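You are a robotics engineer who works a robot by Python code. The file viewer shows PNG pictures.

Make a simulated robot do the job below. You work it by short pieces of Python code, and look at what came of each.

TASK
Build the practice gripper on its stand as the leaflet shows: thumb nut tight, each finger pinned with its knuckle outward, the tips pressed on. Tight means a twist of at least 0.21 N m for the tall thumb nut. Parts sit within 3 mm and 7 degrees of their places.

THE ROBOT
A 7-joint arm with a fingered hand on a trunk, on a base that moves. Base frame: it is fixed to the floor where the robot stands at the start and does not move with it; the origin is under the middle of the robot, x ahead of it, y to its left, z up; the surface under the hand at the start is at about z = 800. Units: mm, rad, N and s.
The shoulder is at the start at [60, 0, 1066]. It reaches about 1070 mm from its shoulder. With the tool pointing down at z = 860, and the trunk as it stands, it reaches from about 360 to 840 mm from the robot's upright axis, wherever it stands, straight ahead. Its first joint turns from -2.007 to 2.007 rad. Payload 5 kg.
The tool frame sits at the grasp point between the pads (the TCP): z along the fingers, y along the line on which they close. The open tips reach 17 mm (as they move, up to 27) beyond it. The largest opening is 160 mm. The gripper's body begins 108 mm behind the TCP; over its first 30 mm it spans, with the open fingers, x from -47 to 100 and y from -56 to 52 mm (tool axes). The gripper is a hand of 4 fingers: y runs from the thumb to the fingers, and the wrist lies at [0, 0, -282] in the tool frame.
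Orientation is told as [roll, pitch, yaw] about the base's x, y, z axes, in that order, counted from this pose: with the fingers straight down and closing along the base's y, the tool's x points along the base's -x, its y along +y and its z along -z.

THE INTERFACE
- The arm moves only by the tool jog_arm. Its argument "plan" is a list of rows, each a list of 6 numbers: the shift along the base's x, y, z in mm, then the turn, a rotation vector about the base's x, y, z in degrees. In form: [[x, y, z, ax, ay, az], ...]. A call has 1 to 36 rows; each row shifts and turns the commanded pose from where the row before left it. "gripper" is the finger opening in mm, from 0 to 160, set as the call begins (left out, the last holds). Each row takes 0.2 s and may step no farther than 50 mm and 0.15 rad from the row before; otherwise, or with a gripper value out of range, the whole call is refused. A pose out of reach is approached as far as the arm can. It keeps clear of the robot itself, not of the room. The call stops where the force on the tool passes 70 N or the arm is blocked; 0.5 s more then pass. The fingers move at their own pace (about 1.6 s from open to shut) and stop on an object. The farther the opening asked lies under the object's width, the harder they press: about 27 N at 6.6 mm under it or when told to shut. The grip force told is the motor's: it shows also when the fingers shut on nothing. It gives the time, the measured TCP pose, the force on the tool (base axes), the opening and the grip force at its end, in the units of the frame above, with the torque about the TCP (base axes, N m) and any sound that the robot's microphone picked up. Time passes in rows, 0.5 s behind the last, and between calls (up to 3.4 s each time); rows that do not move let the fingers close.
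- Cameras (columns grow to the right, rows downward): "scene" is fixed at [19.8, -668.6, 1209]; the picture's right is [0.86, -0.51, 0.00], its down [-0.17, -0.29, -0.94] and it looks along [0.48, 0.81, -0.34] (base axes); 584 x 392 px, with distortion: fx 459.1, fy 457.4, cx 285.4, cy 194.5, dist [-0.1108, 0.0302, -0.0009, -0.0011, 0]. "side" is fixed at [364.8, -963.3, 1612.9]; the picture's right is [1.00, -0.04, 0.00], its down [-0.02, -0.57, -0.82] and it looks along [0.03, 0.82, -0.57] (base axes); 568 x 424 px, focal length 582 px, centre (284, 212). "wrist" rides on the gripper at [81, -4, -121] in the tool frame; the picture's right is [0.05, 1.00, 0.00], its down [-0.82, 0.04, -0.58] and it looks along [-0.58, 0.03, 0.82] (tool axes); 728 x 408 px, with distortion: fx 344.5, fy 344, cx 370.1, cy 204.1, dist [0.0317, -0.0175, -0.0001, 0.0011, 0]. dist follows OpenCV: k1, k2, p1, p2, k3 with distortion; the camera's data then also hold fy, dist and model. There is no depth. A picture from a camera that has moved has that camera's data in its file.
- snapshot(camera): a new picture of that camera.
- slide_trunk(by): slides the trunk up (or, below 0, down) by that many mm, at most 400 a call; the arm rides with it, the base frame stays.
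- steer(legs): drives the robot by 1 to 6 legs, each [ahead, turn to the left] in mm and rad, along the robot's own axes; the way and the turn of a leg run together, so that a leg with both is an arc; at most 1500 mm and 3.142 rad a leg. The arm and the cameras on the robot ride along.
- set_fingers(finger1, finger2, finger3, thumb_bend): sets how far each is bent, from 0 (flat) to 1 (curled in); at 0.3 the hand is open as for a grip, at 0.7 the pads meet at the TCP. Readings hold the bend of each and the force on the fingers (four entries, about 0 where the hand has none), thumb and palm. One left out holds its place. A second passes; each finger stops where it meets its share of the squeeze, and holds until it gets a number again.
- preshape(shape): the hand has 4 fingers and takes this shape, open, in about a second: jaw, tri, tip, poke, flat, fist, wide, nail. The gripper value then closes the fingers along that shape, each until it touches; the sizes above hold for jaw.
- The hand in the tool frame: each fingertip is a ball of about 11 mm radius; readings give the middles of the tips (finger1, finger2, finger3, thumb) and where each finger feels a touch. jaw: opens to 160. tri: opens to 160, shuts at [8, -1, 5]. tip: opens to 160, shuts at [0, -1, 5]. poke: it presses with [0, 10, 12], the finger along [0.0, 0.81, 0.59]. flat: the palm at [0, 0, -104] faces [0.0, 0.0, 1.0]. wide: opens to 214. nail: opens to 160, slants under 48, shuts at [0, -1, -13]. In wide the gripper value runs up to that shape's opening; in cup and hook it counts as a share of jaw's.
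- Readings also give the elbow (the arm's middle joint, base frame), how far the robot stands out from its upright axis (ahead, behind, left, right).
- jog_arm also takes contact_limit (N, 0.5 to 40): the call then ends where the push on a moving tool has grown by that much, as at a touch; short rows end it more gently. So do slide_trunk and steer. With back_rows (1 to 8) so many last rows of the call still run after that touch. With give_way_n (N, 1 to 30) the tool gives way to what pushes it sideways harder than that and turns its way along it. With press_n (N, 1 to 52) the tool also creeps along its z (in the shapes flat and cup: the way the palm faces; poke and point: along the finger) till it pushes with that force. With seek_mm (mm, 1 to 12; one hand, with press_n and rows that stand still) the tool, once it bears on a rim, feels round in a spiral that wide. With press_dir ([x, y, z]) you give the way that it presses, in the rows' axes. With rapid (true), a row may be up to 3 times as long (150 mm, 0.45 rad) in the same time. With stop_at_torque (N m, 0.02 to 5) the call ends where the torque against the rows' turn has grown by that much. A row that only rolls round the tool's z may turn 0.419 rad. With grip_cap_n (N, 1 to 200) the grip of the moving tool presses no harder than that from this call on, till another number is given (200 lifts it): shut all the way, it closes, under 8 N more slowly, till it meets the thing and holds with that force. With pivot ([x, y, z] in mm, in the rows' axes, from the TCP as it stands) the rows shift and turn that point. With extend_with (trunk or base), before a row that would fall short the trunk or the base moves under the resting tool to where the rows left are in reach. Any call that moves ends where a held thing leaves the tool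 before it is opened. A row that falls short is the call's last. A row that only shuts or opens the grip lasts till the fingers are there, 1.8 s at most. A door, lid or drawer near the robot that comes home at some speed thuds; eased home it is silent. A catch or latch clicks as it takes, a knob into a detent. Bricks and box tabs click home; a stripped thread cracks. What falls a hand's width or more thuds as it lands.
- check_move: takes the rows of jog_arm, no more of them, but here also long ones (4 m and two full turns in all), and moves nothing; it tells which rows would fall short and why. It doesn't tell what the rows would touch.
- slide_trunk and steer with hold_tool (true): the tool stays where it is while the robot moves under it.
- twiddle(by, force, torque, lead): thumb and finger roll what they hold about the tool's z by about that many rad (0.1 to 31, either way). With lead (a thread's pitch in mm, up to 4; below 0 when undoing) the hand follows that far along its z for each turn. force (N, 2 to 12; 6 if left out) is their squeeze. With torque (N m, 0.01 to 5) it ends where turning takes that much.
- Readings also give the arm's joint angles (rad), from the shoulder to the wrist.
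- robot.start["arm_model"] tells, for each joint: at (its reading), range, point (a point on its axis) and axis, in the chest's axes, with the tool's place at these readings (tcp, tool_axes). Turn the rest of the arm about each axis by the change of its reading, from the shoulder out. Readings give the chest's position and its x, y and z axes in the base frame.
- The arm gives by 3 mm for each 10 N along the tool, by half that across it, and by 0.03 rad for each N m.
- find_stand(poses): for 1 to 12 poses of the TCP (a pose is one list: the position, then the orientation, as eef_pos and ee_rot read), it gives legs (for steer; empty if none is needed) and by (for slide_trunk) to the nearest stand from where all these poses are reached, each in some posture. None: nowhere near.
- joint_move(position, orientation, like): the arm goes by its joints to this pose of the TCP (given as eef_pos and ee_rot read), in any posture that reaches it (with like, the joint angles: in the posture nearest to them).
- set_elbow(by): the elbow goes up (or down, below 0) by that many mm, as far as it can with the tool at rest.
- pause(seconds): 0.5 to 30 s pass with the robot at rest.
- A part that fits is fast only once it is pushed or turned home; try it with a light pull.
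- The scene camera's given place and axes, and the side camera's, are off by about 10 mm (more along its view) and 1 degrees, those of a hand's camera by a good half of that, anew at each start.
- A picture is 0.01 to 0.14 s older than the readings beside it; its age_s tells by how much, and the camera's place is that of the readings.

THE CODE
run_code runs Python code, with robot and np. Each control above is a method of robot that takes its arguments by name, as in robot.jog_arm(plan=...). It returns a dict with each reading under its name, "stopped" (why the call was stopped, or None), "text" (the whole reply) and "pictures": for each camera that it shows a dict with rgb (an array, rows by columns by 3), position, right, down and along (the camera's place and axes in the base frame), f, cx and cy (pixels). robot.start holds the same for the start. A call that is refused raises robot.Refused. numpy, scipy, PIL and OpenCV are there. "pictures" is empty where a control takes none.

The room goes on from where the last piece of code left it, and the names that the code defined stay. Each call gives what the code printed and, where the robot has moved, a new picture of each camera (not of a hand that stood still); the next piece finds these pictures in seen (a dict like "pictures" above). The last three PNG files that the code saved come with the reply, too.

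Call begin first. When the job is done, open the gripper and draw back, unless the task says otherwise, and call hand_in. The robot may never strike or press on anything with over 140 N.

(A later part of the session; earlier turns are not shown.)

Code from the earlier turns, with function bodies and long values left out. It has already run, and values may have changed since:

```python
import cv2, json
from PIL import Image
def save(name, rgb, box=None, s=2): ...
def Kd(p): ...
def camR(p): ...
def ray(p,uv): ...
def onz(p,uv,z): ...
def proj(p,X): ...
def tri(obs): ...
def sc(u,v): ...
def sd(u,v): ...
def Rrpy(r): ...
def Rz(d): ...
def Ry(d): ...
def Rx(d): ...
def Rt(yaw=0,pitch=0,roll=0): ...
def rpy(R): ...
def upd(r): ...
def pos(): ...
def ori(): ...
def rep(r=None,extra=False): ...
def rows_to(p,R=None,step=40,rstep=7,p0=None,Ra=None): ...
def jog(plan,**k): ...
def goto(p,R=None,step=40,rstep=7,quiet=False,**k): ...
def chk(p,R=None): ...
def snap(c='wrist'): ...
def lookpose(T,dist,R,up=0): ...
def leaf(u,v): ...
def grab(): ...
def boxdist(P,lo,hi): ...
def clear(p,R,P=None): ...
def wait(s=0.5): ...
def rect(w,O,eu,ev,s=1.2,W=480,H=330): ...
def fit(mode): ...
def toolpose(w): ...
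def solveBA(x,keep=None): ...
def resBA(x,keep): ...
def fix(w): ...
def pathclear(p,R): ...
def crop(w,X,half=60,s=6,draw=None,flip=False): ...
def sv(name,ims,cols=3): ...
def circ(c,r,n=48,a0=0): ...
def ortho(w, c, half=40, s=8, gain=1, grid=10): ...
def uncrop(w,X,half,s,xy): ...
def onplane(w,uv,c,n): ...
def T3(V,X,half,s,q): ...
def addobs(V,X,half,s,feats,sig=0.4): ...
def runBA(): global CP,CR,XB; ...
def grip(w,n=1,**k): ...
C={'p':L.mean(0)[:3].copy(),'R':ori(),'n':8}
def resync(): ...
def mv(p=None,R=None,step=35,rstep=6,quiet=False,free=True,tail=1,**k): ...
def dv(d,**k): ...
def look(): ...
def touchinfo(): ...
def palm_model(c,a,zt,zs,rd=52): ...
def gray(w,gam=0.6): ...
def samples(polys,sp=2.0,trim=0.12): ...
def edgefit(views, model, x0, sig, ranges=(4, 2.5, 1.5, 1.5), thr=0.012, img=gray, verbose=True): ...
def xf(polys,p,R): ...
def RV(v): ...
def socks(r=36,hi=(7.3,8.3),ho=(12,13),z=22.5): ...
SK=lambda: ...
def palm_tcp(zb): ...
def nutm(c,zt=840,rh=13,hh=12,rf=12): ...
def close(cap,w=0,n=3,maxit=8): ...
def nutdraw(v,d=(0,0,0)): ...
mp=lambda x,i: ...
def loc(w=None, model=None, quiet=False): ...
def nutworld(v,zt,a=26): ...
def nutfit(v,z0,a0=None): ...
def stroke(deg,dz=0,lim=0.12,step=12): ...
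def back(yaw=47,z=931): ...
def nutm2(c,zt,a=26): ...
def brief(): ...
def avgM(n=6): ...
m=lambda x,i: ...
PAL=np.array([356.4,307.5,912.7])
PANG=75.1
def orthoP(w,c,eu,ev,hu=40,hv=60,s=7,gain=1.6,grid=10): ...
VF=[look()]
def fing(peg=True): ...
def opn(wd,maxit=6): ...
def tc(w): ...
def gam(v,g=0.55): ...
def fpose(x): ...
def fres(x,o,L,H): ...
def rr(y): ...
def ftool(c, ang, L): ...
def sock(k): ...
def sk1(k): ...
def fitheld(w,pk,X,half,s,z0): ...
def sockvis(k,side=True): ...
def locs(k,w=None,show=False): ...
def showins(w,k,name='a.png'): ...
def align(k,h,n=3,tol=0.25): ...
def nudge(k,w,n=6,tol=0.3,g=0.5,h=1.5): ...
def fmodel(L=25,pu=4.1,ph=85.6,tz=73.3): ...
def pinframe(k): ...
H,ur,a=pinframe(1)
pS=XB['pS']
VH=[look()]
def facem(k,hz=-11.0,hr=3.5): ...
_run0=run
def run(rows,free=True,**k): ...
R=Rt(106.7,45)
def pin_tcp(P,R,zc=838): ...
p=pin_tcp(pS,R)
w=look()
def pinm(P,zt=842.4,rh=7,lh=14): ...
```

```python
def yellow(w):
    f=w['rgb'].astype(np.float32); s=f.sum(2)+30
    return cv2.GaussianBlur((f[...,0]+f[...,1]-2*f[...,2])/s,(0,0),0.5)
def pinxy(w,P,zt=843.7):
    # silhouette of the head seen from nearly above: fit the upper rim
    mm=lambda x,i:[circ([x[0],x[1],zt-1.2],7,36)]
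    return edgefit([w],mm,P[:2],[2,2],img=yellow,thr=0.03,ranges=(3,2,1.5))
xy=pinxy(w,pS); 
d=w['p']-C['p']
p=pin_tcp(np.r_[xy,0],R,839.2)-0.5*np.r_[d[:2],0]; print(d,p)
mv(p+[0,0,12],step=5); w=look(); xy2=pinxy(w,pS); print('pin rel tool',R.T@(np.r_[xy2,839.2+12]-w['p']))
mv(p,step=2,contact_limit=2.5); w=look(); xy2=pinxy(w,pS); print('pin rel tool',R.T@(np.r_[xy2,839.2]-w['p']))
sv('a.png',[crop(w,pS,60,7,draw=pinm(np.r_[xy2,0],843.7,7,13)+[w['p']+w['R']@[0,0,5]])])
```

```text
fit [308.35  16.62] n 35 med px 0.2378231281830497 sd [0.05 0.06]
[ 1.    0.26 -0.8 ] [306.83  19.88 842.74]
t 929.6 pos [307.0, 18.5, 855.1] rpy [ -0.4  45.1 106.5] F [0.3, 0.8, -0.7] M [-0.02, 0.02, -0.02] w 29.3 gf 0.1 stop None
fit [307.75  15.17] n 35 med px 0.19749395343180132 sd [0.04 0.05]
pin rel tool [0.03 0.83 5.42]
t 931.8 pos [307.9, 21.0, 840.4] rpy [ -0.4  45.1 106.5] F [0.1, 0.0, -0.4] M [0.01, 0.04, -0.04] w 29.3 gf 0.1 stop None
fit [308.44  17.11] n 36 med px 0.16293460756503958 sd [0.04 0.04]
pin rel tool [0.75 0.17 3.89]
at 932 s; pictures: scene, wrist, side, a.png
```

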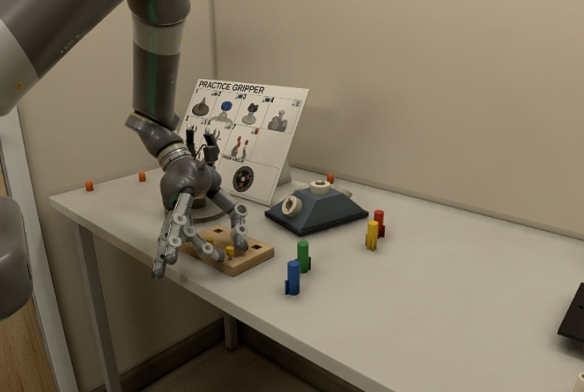

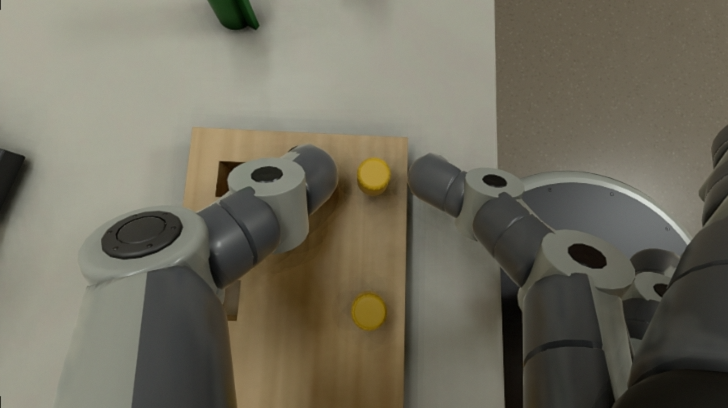

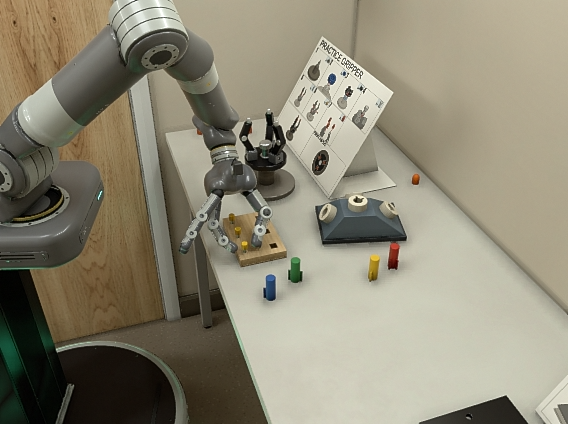

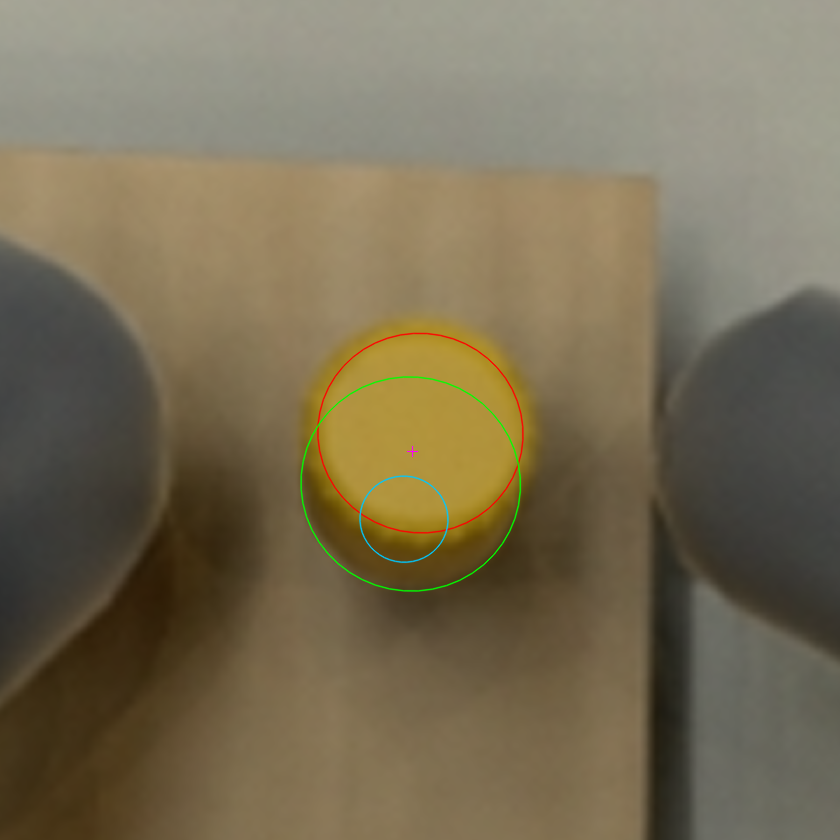

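```python
print(pos(), rpy(ori()) if True else '')
w=look(); save('a.png',w['rgb']) if False else None
```

```text
[307.7  21.  840.5] [-0.01  0.79  1.86]
at 933 s; pictures: scene, wrist, side
```

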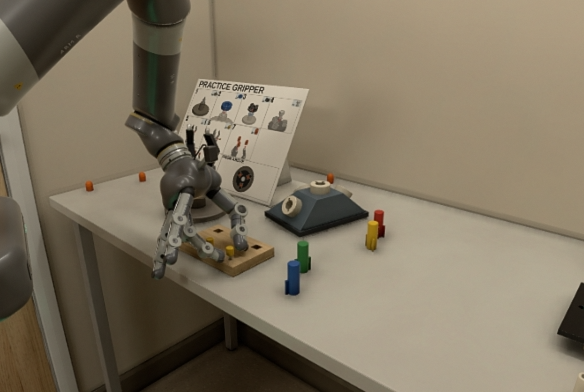

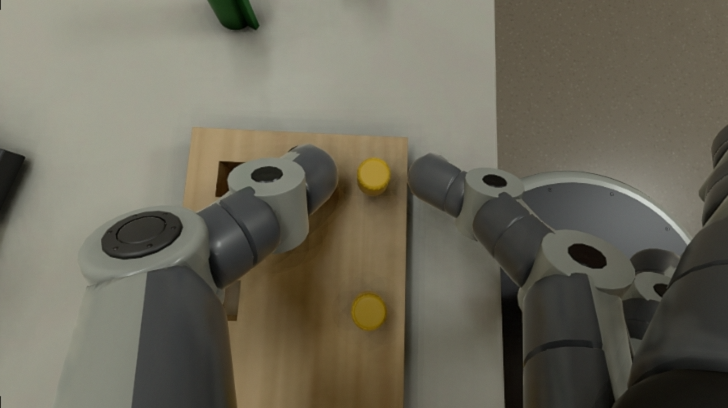

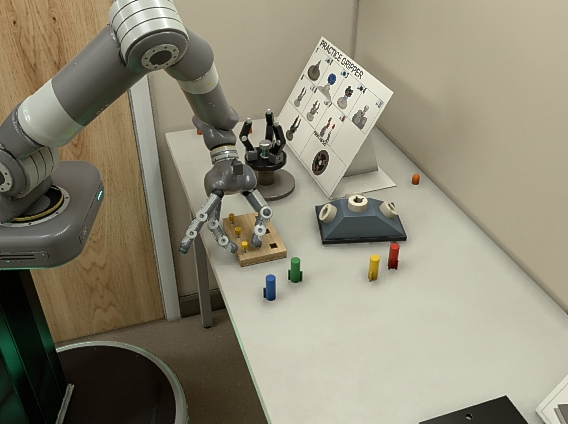

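```python
dv([0,0,1.5],tail=2)
close(12)
w=look(); print(w['p']); Image.fromarray(crop(w,np.r_[pS,840],half=70,s=6)).save('a.png')
```

```text
t 933.5 pos [307.8, 21.4, 842.9] rpy [ -0.3  45.1 106.7] F [0.5, 0.2, -0.4] M [0.02, -0.03, -0.01] w 29.3 gf 0.1 stop None
t 935.2 pos [307.8, 21.3, 842.9] rpy [ -0.5  45.1 106.6] F [-0.4, 0.3, -0.1] M [0.01, 0.0, 0.01] w 10.0 gf 11.7 stop None
['mean force: [-0.04, -0.06, 0.09]', 'width: 10.0', 'finger_force: 11.7', 'finger forces: [0.0, 10.7, 0.0, 0.0, 10.6, 0.1]', 'fingertips: [[30.2, 110.4, -5.7], [-0.3, 14.5, 5.8], [-29.9, 111.4, -4.6], [0.0, -16.7, 3.4]]', 'touch: [-, [-0.9, 6.6, 4.9], -, [1.2, -7.6, 5.2]]']
[308.    21.04 842.77]
Traceback (most recent call last):
  File "code87", line 3, in <module>
    w=look(); print(w['p']); Image.fromarray(crop(w,np.r_[pS,840],half=70,s=6)).save('a.png')
                                             ~~~~^^^^^^^^^^^^^^^^^^^^^^^^^^^^^
  File "code11", line 16, in crop
    u,v=proj(w,X)[0]; x0=int(u-half); y0=int(v-half)
        ~~~~^^^^^
  File "code2", line 15, in proj
    K,d=Kd(p); X=np.array(X,float).reshape(-1,3)
                 ~~~~~~~~~~~~~~~~~~~~~~~~~^^^^^^
ValueError: cannot reshape array of size 4 into shape (3)
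at 936 s; pictures: scene, wrist, side
```

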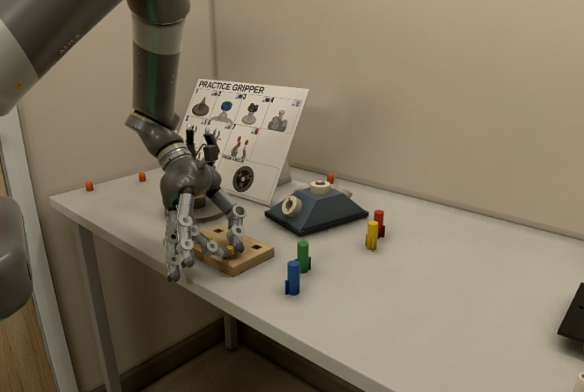

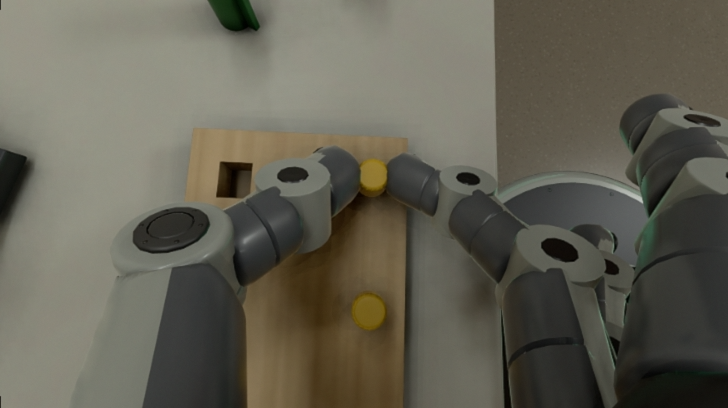

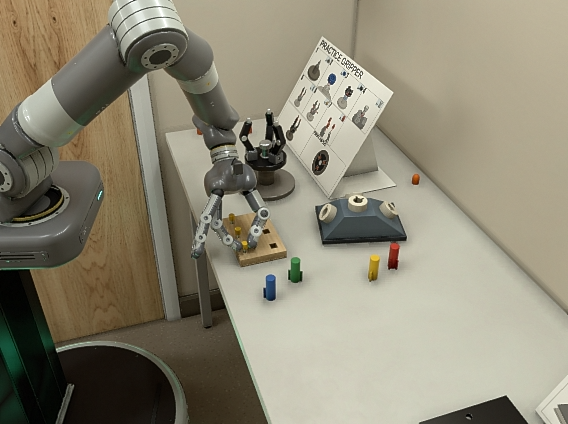

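```python
w0=look(); c0=crop(w0,np.r_[pS[:2],840],half=40,s=8)
for i in range(3):
    dv([0,0,7],step=3.5)
dv([0,0,25],step=8); touchinfo()
w1=look(); X=w1['p']+w1['R']@[0,0,5]
sv('a.png',[c0,crop(w1,X,half=40,s=8)],2)
```

```text
t 937.1 pos [306.9, 20.1, 851.8] rpy [ -0.5  45.1 106.6] F [-0.7, 0.3, 1.3] M [-0.02, 0.03, -0.05] w 10.0 gf 11.6 stop None
t 937.7 pos [306.5, 20.9, 857.6] rpy [ -0.3  45.  106.6] F [-0.4, -0.1, 0.3] M [-0.02, 0.0, 0.01] w 10.0 gf 12.0 stop None
t 938.4 pos [306.9, 21.0, 864.7] rpy [ -0.3  45.1 106.5] F [-0.6, 0.2, 0.3] M [-0.01, -0.01, -0.04] w 10.0 gf 12.0 stop None
t 939.5 pos [307.0, 21.5, 889.5] rpy [ -0.4  45.1 106.6] F [-0.4, 0.4, 0.0] M [0.01, 0.0, 0.0] w 10.0 gf 11.9 stop None
['width: 10.0', 'finger_force: 11.9', 'finger forces: [0.1, 10.8, 0.1, 0.1, 10.5, 0.0]', 'fingertips: [[30.1, 93.8, 4.3], [-0.3, 14.5, 5.8], [-30.3, 93.8, 5.2], [0.0, -16.7, 3.4]]', 'touch: [-, [-1.0, 7.3, 5.3], -, [1.7, -7.2, 4.6]]']
at 940 s; pictures: scene, wrist, side, a.png
```

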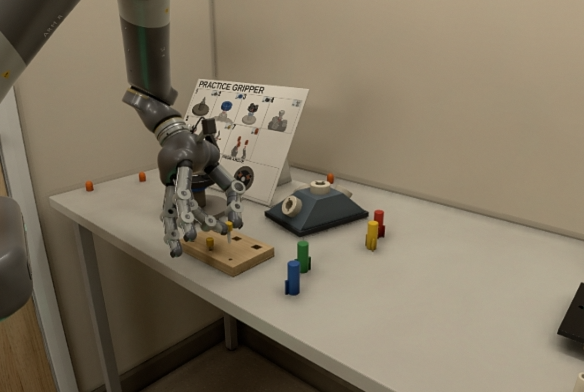

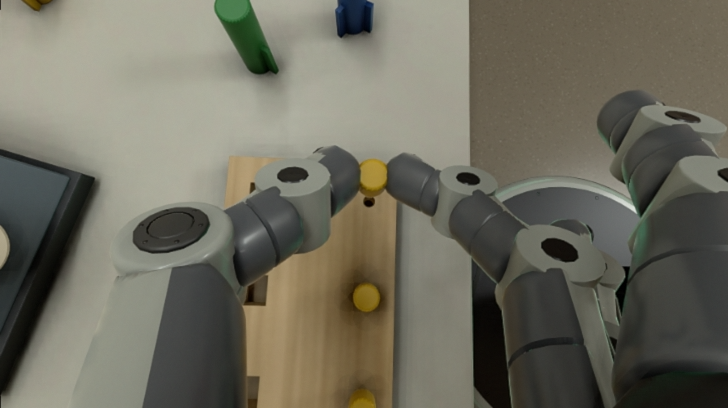

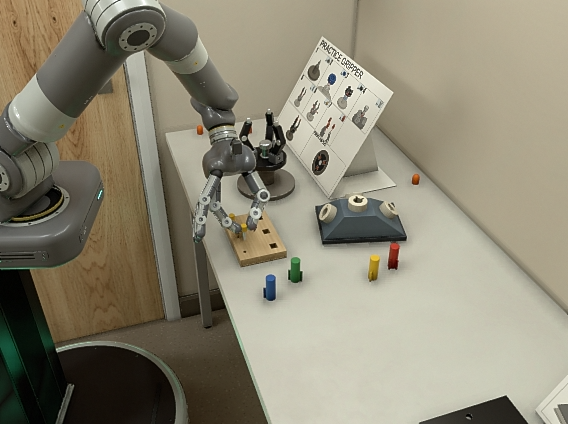

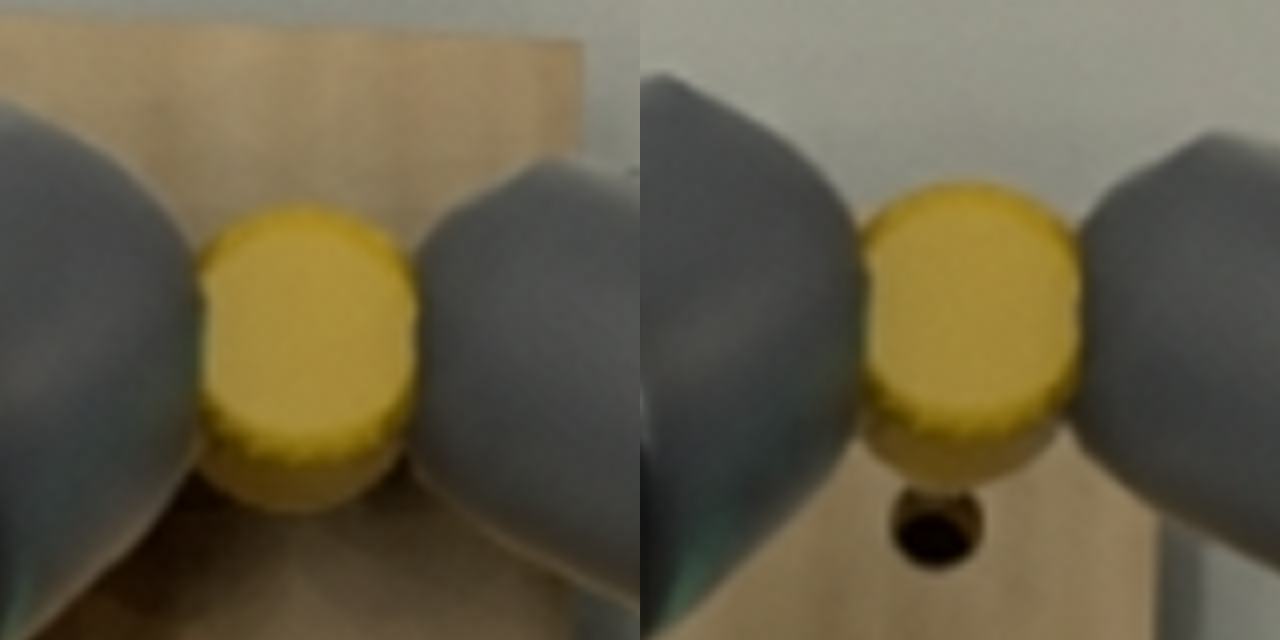

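```python
sc=snap('scene'); sd=snap('side')
def zoom(w,u,v,half,s):
    M=np.array([[s,0,-s*(u-half)+(s-1)/2],[0,s,-s*(v-half)+(s-1)/2]],float)
    return cv2.warpAffine(w['rgb'],M,(int(2*half*s),int(2*half*s)),flags=cv2.INTER_CUBIC)
sv('a.png',[zoom(sc,226,236,30,12),zoom(sd,244,234,30,12)],2)
```

```text
at 940 s; pictures: a.png
```

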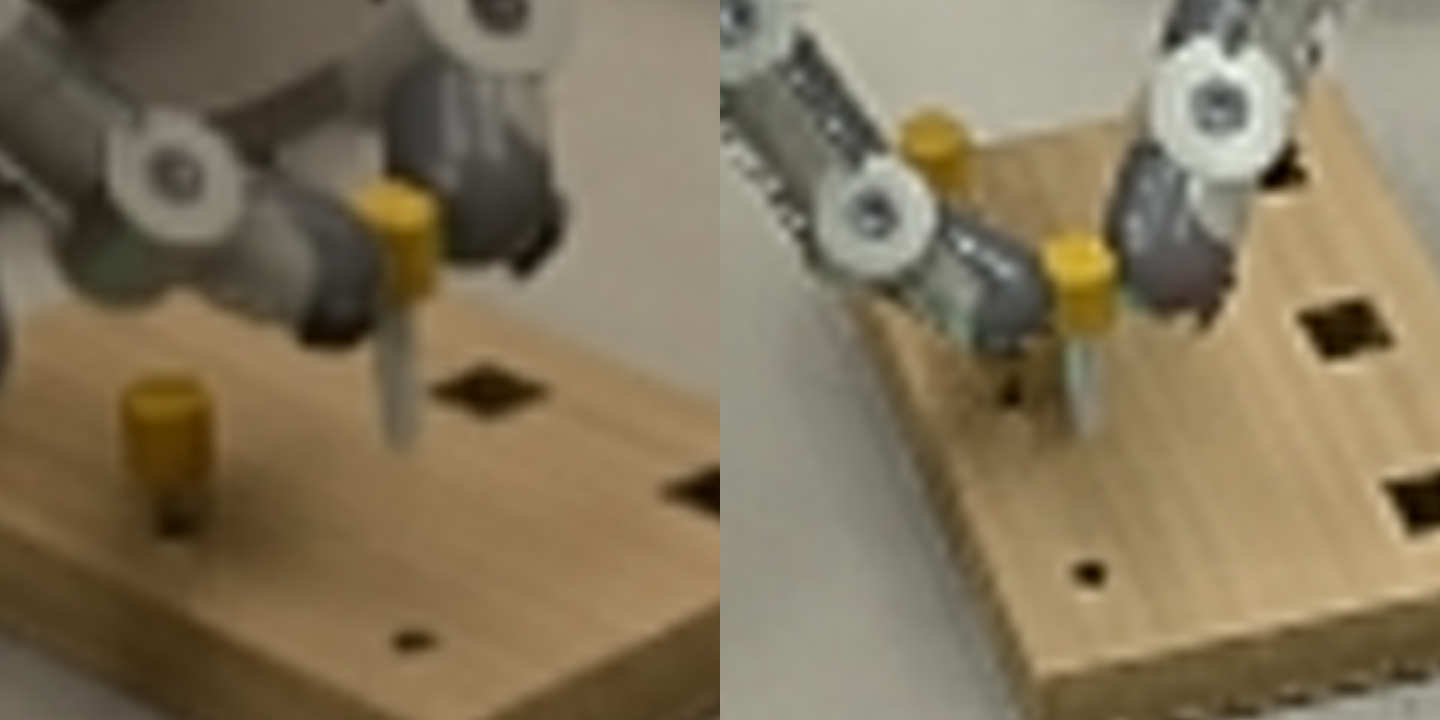

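```python
Rg=C['R'].copy()
top0=Rg.T@(np.r_[pS[:2],843.7]-w0['p']); ax0=Rg.T@np.array([0,0,-1.])
print(top0,ax0)
def pinmodel(top,ax,L=23,parts=(0,1,2,3)):
    ax=ax/np.linalg.norm(ax); e1=np.cross([0,1.,0],ax); e1/=np.linalg.norm(e1); e2=np.cross(ax,e1)
    a=np.linspace(0,2*np.pi,37); cc=lambda d,r:top+ax*d+r*(np.outer(np.cos(a),e1)+np.outer(np.sin(a),e2))
    M=[cc(1.2,7),cc(13,7),cc(13+L,2),cc(13+L-6,3)]
    return [M[i] for i in parts]
def pinfit(w,top,ax,show=None):
    v=tc(w); e1=np.cross([0,1.,0],ax); e1/=np.linalg.norm(e1); e2=np.cross(ax,e1)
    def mm(x,i):
        t=top+x[0]*e1+x[1]*e2+x[2]*ax; a=ax+np.radians(x[3])*e1+np.radians(x[4])*e2
        m=pinmodel(t,a)
        return [np.vstack([m[0][31:],m[0][1:6]]),m[1][13:24]]
    x=edgefit([v],mm,np.zeros(5),[1.5,1.5,0.7,4,4],img=yellow,thr=0.02,ranges=(3,2,1.5))
    t=top+x[0]*e1+x[1]*e2+x[2]*ax; a=ax+np.radians(x[3])*e1+np.radians(x[4])*e2; a/=np.linalg.norm(a)
    return t,a
for w in (w0,w1):
    t,a=pinfit(w,top0,ax0); print(t,a)
sv('a.png',[crop(gam(tc(w1),0.7),t,half=30,s=12,draw=pinmodel(t,a)),crop(gam(tc(w1),0.7),t,half=30,s=12)],2)
print(robot.find_stand(poses=[list(pinframe(1)[0]+pinframe(1)[1]*d+[0,0,dz])+list(rpy(Rt(15.1,-45))) for d,dz in[(10,0),(60,0),(80,0),(80,60)]])['text'])
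```

```text
[3.73 1.14 2.42] [-0.71  0.    0.71]
fit [-1.54 -1.54  0.02 11.34  2.78] n 20 med px 0.1111265085760392 sd [0.24 0.11 0.69 0.67 0.91]
[ 2.62 -0.4   1.34] [-0.56  0.05  0.83]
fit [-1.15 -1.35  0.12  1.82 -0.33] n 19 med px 0.040716139669672004 sd [0.25 0.12 0.7  0.7  0.86]
[ 2.83 -0.2   1.69] [-0.69 -0.    0.73]
legs: []
by: -100.0
at 940 s; pictures: scene, wrist, side, a.png
```

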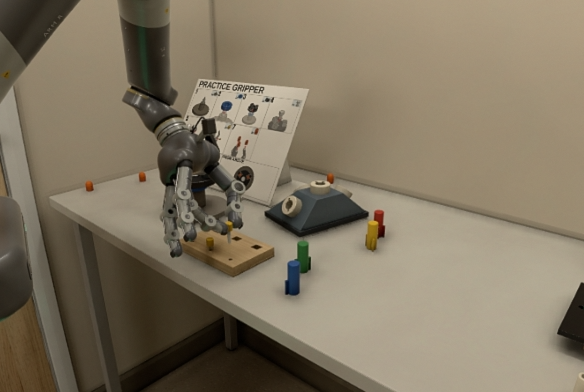

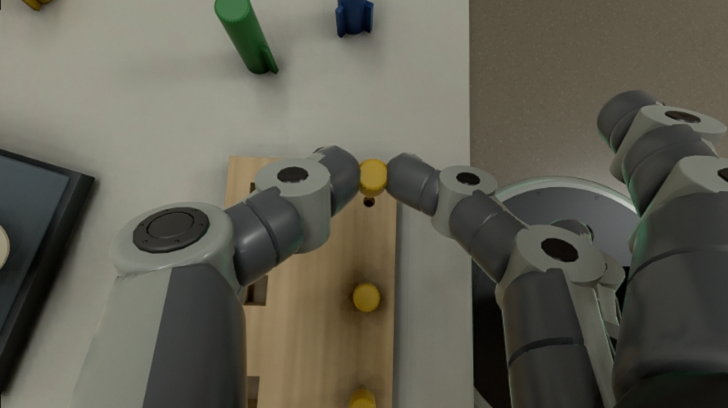

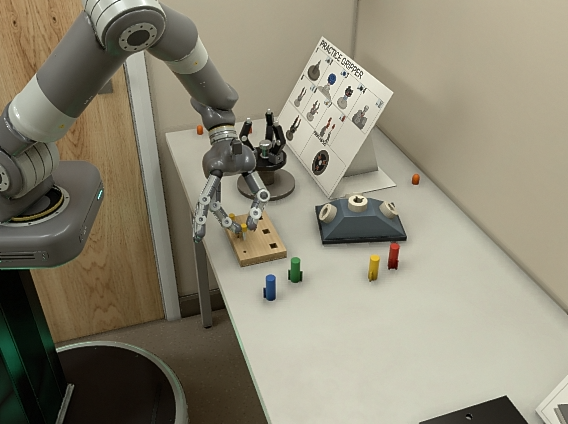

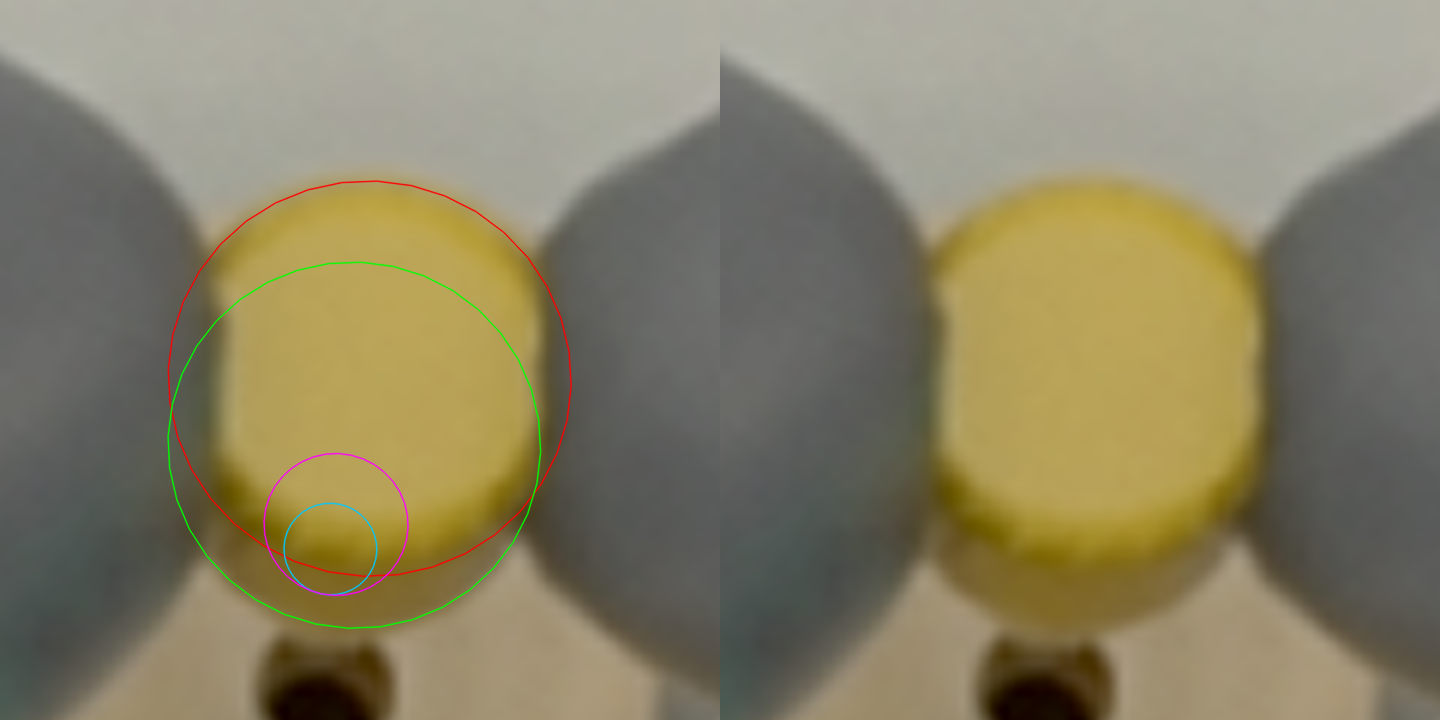

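```python
PT,PA=t.copy(),a.copy()
dv([-30,0,110],step=25)
upd(robot.steer(legs=[[-80,0]])); resync(); rep(extra=True)
H,ur,an=pinframe(1)
R1=Rt(an+180,-45)
chk(np.array([220,120,1000.]),Rt(60,0))
print(robot.check_move(plan=rows_to(np.array([220,120,1000.]),Rt(60,0),150,20)+rows_to(H+ur*90+[0,0,70],R1,150,20,np.array([220,120,1000.]),Rt(60,0))+rows_to(H+ur*80,R1,150,20,H+ur*90+[0,0,70],R1)+rows_to(H+ur*10,R1,150,20,H+ur*80,R1))['text'])
```

```text
t 941.5 pos [276.6, 18.0, 998.7] rpy [ -0.5  45.  106.6] F [0.4, 0.2, -0.2] M [-0.01, 0.03, 0.0] w 10.0 gf 12.1 stop None
t 943.0 pos [196.7, 21.6, 999.7] rpy [ -0.5  45.  106.5] F [-0.4, -0.4, -0.2] M [-0.03, 0.0, 0.0] w 10.0 gf 12.2 stop None
clock: 943.0
eef_pos: [196.7, 21.6, 999.7]
ee_rot: [-0.008, 0.786, 1.858]
force: [-0.4, -0.4, -0.2]
moment: [-0.03, 0.0, 0.0]
width: 10.0
finger_force: 12.2
shape: tip
bend: [0.27, 0.68, 0.27, 0.67]
finger forces: [0.0, 10.6, 0.0, 0.0, 10.5, 0.0]
fingertips: [[30.1, 93.8, 4.3], [-0.3, 14.5, 5.8], [-30.3, 93.8, 5.2], [0.0, -16.7, 3.4]]
touch: [-, [-1.3, 7.2, 4.7], -, [1.4, -7.4, 4.2]]
joint angles: [0.627, 0.384, 1.353, 2.248, -1.606, 1.791, -2.723]
elbow: [-43.6, -58.0, 1425.0]
trunk travel left (down, up): [-678.0, 312.0]
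robot x, y, heading: [-245.7, 2.1, -0.0]
stands out: [509.0, 302.0, 345.0, 345.0]
chest position: [-248.6, 0.5, 1068.9]
chest axes: [[1.0, -0.0032, -0.0004], [0.0032, 1.0, -0.0001], [0.0004, 0.0001, 1.0]]
every row is in reach
fingertips at the last pose, as now bent (base frame): [[123.0, 139.0, 995.0], [207.0, 125.0, 993.0], [153.0, 191.0, 995.0], [234.0, 110.0, 995.0]]
every row is in reach
fingertips at the last pose, as now bent (base frame): [[257.0, 377.0, 877.0], [300.0, 305.0, 897.0], [298.0, 388.0, 919.0], [307.0, 275.0, 898.0]]
at 943 s; pictures: scene, wrist, side
```

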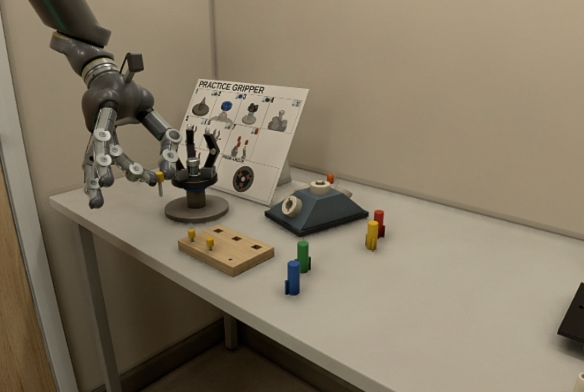

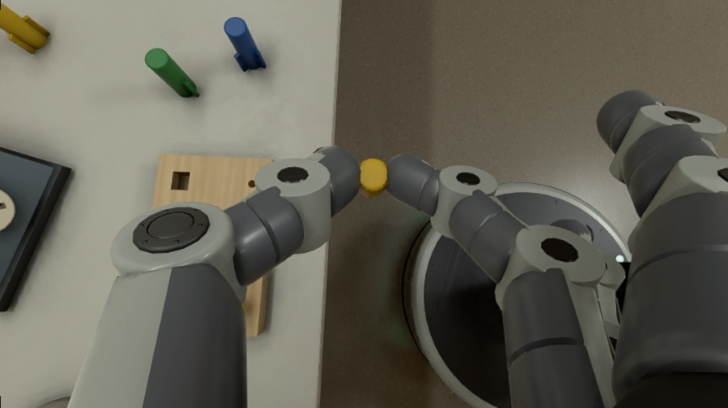

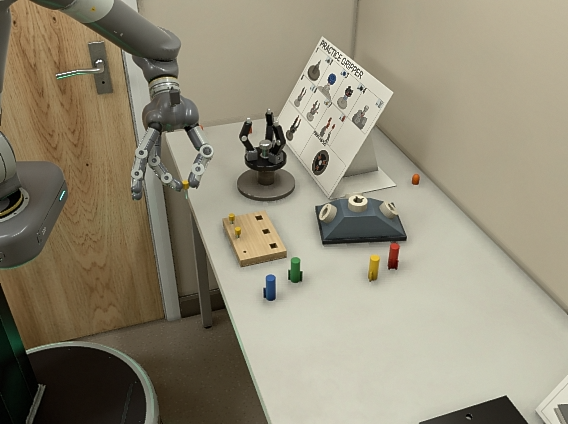

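```python
mv(np.array([260,100,1000.]),Rt(80,20),step=25,rstep=5)
mv(np.array([235,200,990.]),Rt(30,-30),step=25,rstep=5)
mv(H+ur*80+[0,0,40],R1,step=20,rstep=5); touchinfo()
wa=look()
Image.fromarray(crop(gam(wa,0.6),H,half=110,s=4,draw=xf(facem(1),PAL,Rz(PANG)),flip=True)).save('a.png')
```

```text
t 945.0 pos [259.3, 98.4, 998.6] rpy [-0.1 20.2 80.1] F [-0.2, -1.0, -0.4] M [-0.03, -0.02, -0.03] w 9.8 gf 12.1 stop None
t 948.5 pos [232.8, 199.0, 988.8] rpy [  0.3 -30.1  30.1] F [0.1, -0.2, 0.0] M [-0.01, 0.02, 0.0] w 9.8 gf 11.9 stop None
t 950.1 pos [232.8, 273.7, 941.8] rpy [ -0.1 -44.9  15.4] F [-0.5, 0.6, -0.6] M [0.0, 0.02, -0.03] w 9.8 gf 13.0 stop None
['width: 9.8', 'finger_force: 13.0', 'finger forces: [0.0, 10.2, 0.0, 0.1, 10.0, 0.0]', 'fingertips: [[30.1, 93.8, 4.3], [0.4, 15.0, 6.0], [-30.3, 93.8, 5.2], [0.0, -16.7, 3.4]]', 'touch: [-, [0.3, 7.4, 6.2], -, [0.8, -6.8, 4.6]]']
at 951 s; pictures: scene, wrist, side, a.png
```

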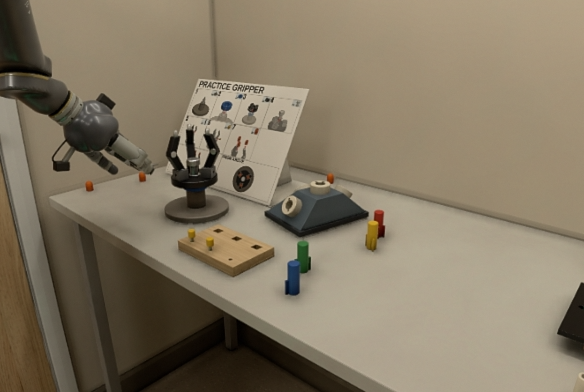

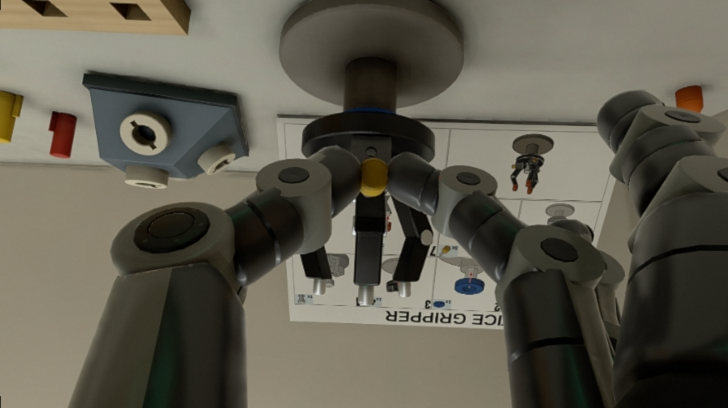

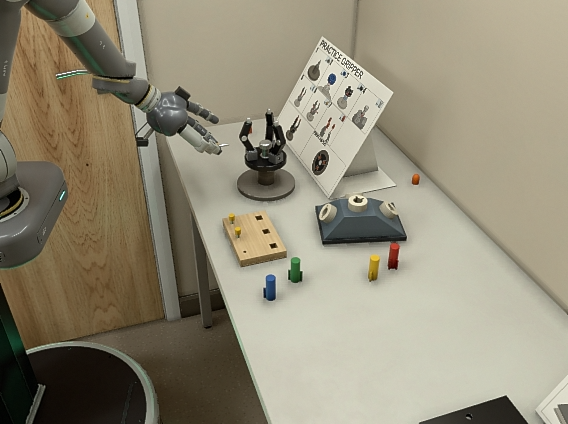

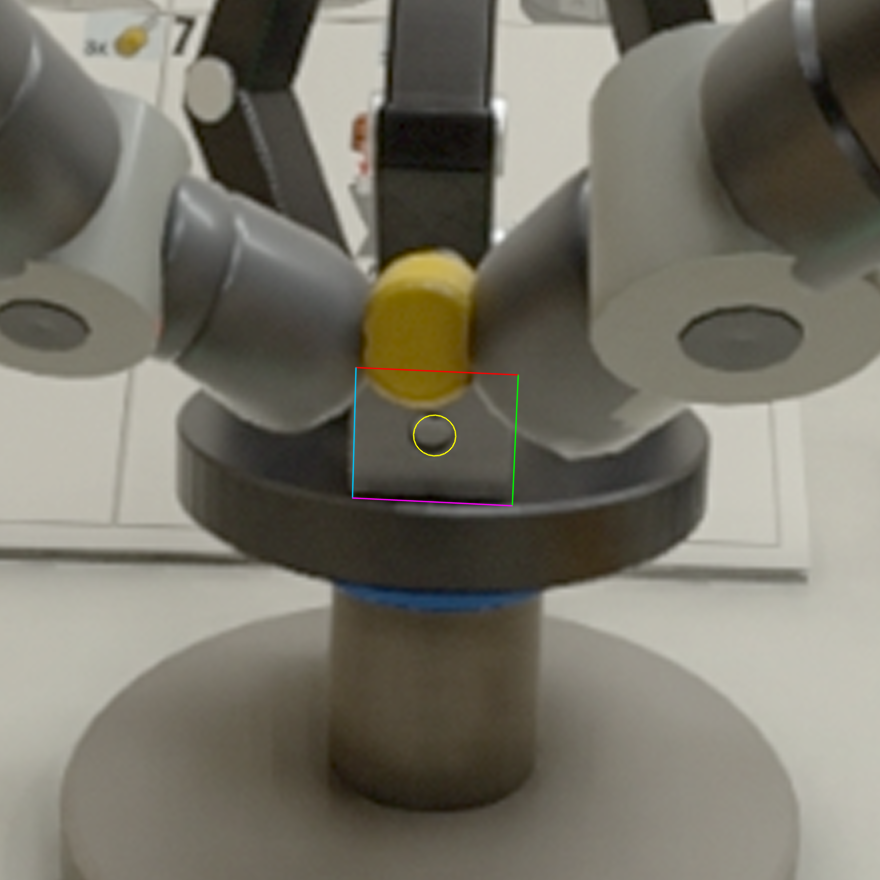

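```python
mv(H+ur*48+[0,0,26],R1,step=10,rstep=3,tail=2)
wb=look()
t,a=pinfit(wb,PT,PA); print(t,a)
sv('a.png',[crop(gam(tc(wb),0.55),t,half=36,s=12,draw=pinmodel(t,a),flip=True),crop(gam(wb,0.5),H,half=36,s=12,draw=xf(facem(1),PAL,Rz(PANG)),flip=True)],2)
sd=snap('side');sc=snap('scene')
sv('b.png',[zoom(sc,*proj(sc,C['p'])[0],30,12),zoom(sd,*proj(sd,C['p'])[0],30,12)],2)
```

```text
t 951.9 pos [261.1, 282.4, 927.5] rpy [ -0.2 -44.7  15.4] F [-0.4, -0.8, -0.5] M [0.02, 0.0, 0.01] w 9.8 gf 12.2 stop None
fit [-0.09  0.45 -0.12 -3.93 -2.93] n 19 med px 0.1396593506329474 sd [0.24 0.16 0.7  0.85 1.08]
[2.85 0.25 1.54] [-0.73 -0.05  0.68]
at 952 s; pictures: scene, wrist, side, a.png, b.png
```

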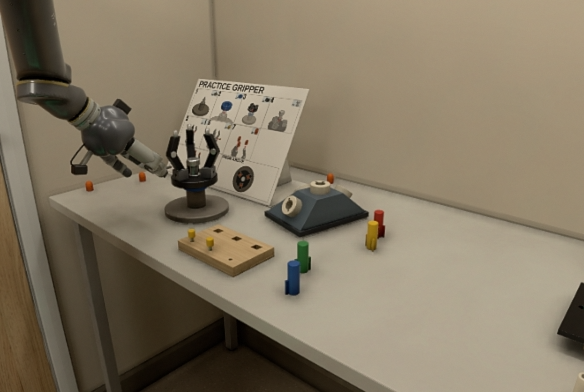

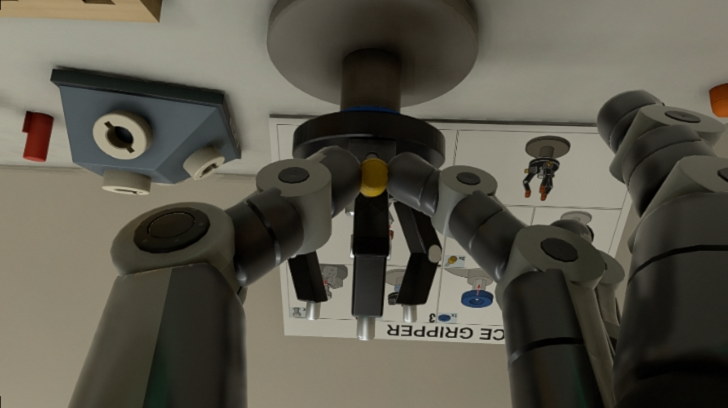

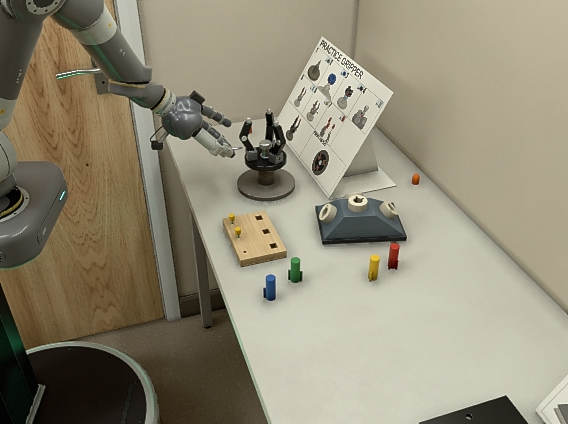

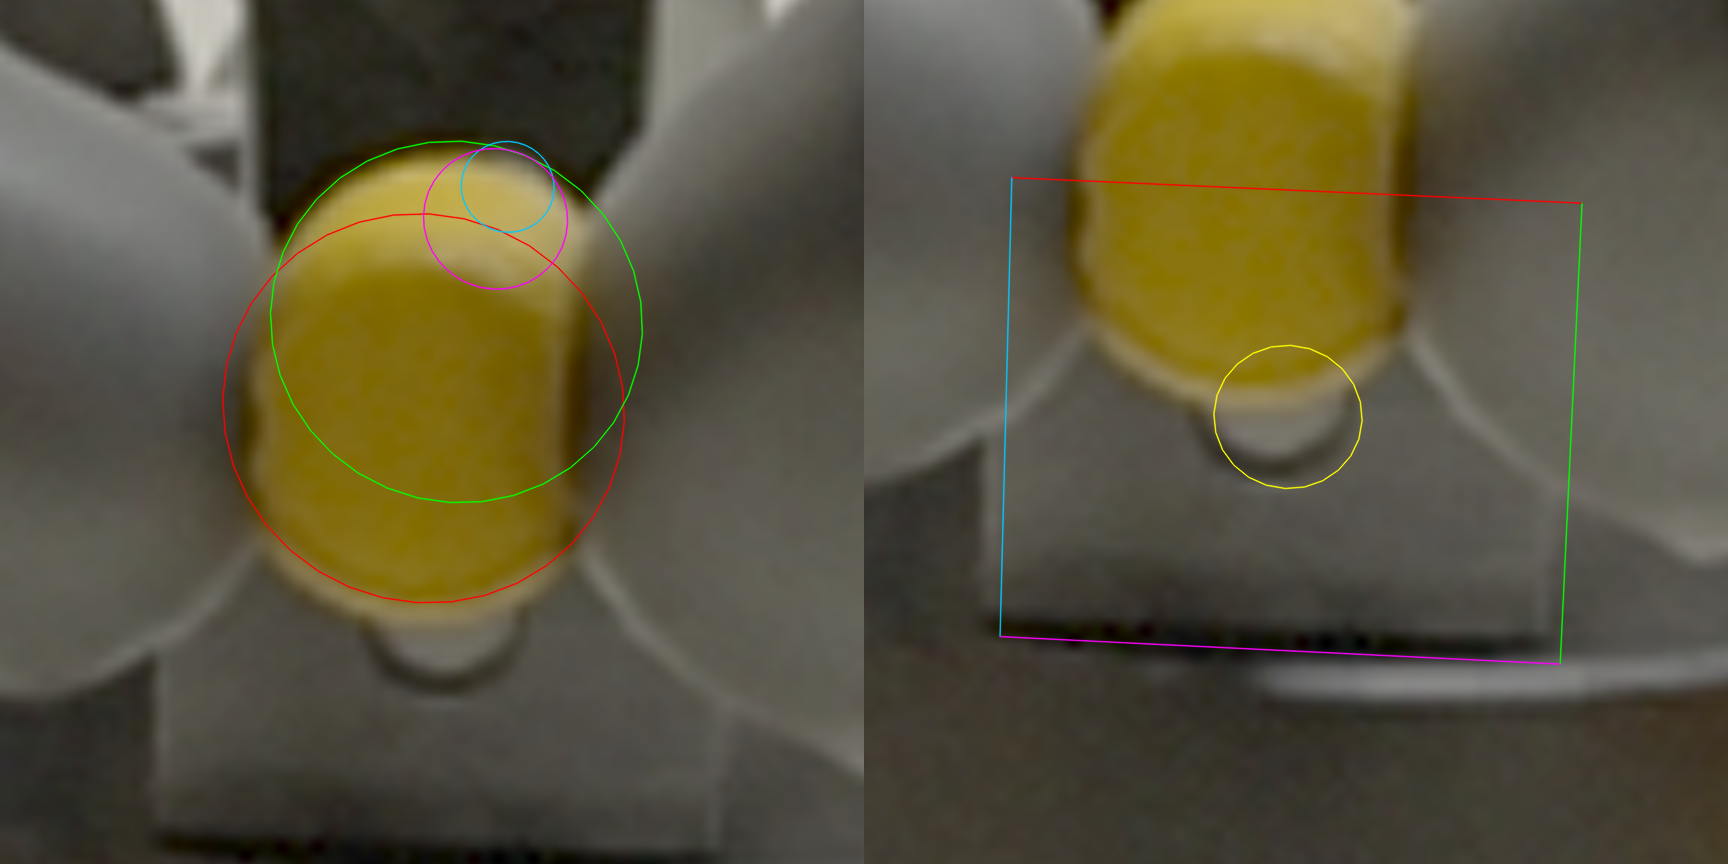

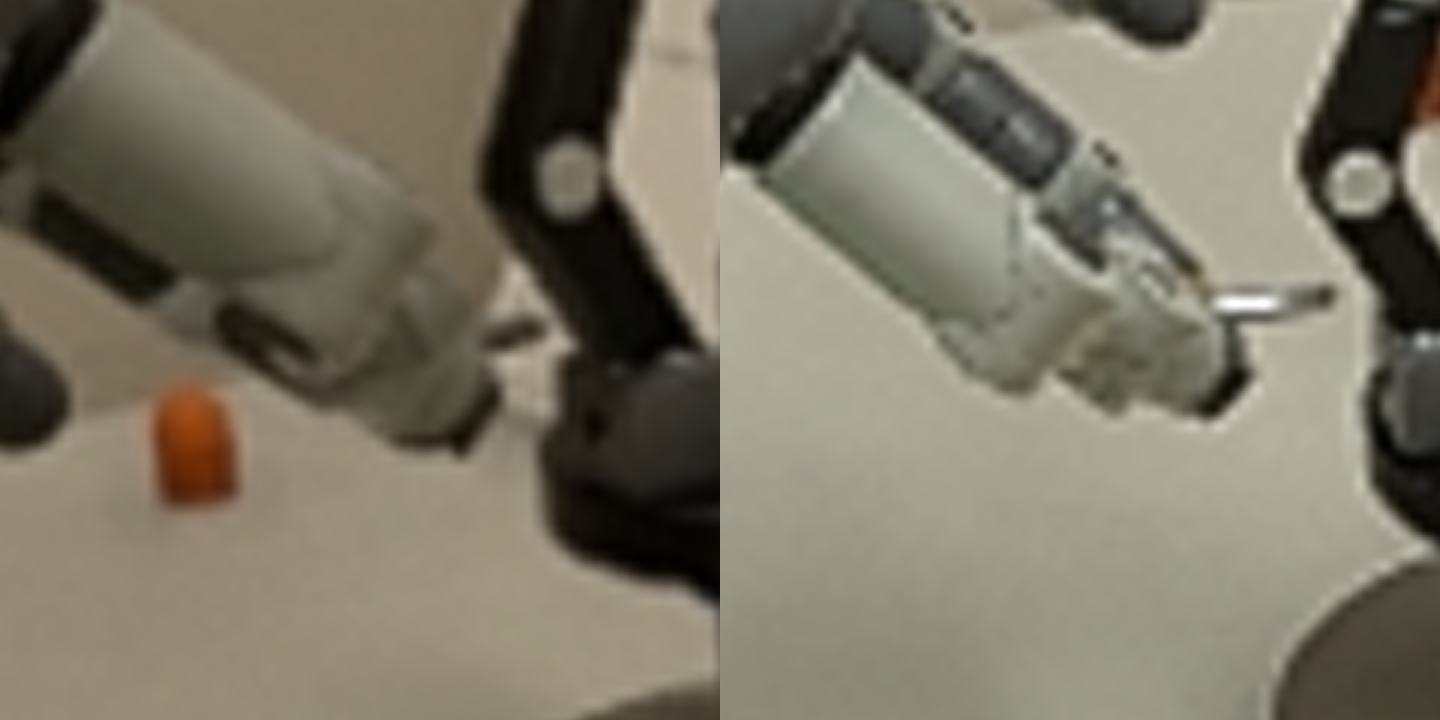

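```python
sv('a.png',[crop(gam(tc(w),0.6),PT,half=28,s=11,draw=pinmodel(PT,PA),flip=True) for w in (w1,wa,wb)]+[crop(gam(tc(w),0.6),PT,half=28,s=11,flip=True) for w in (w1,wa,wb)],3)
```

```text
at 952 s; pictures: a.png
```

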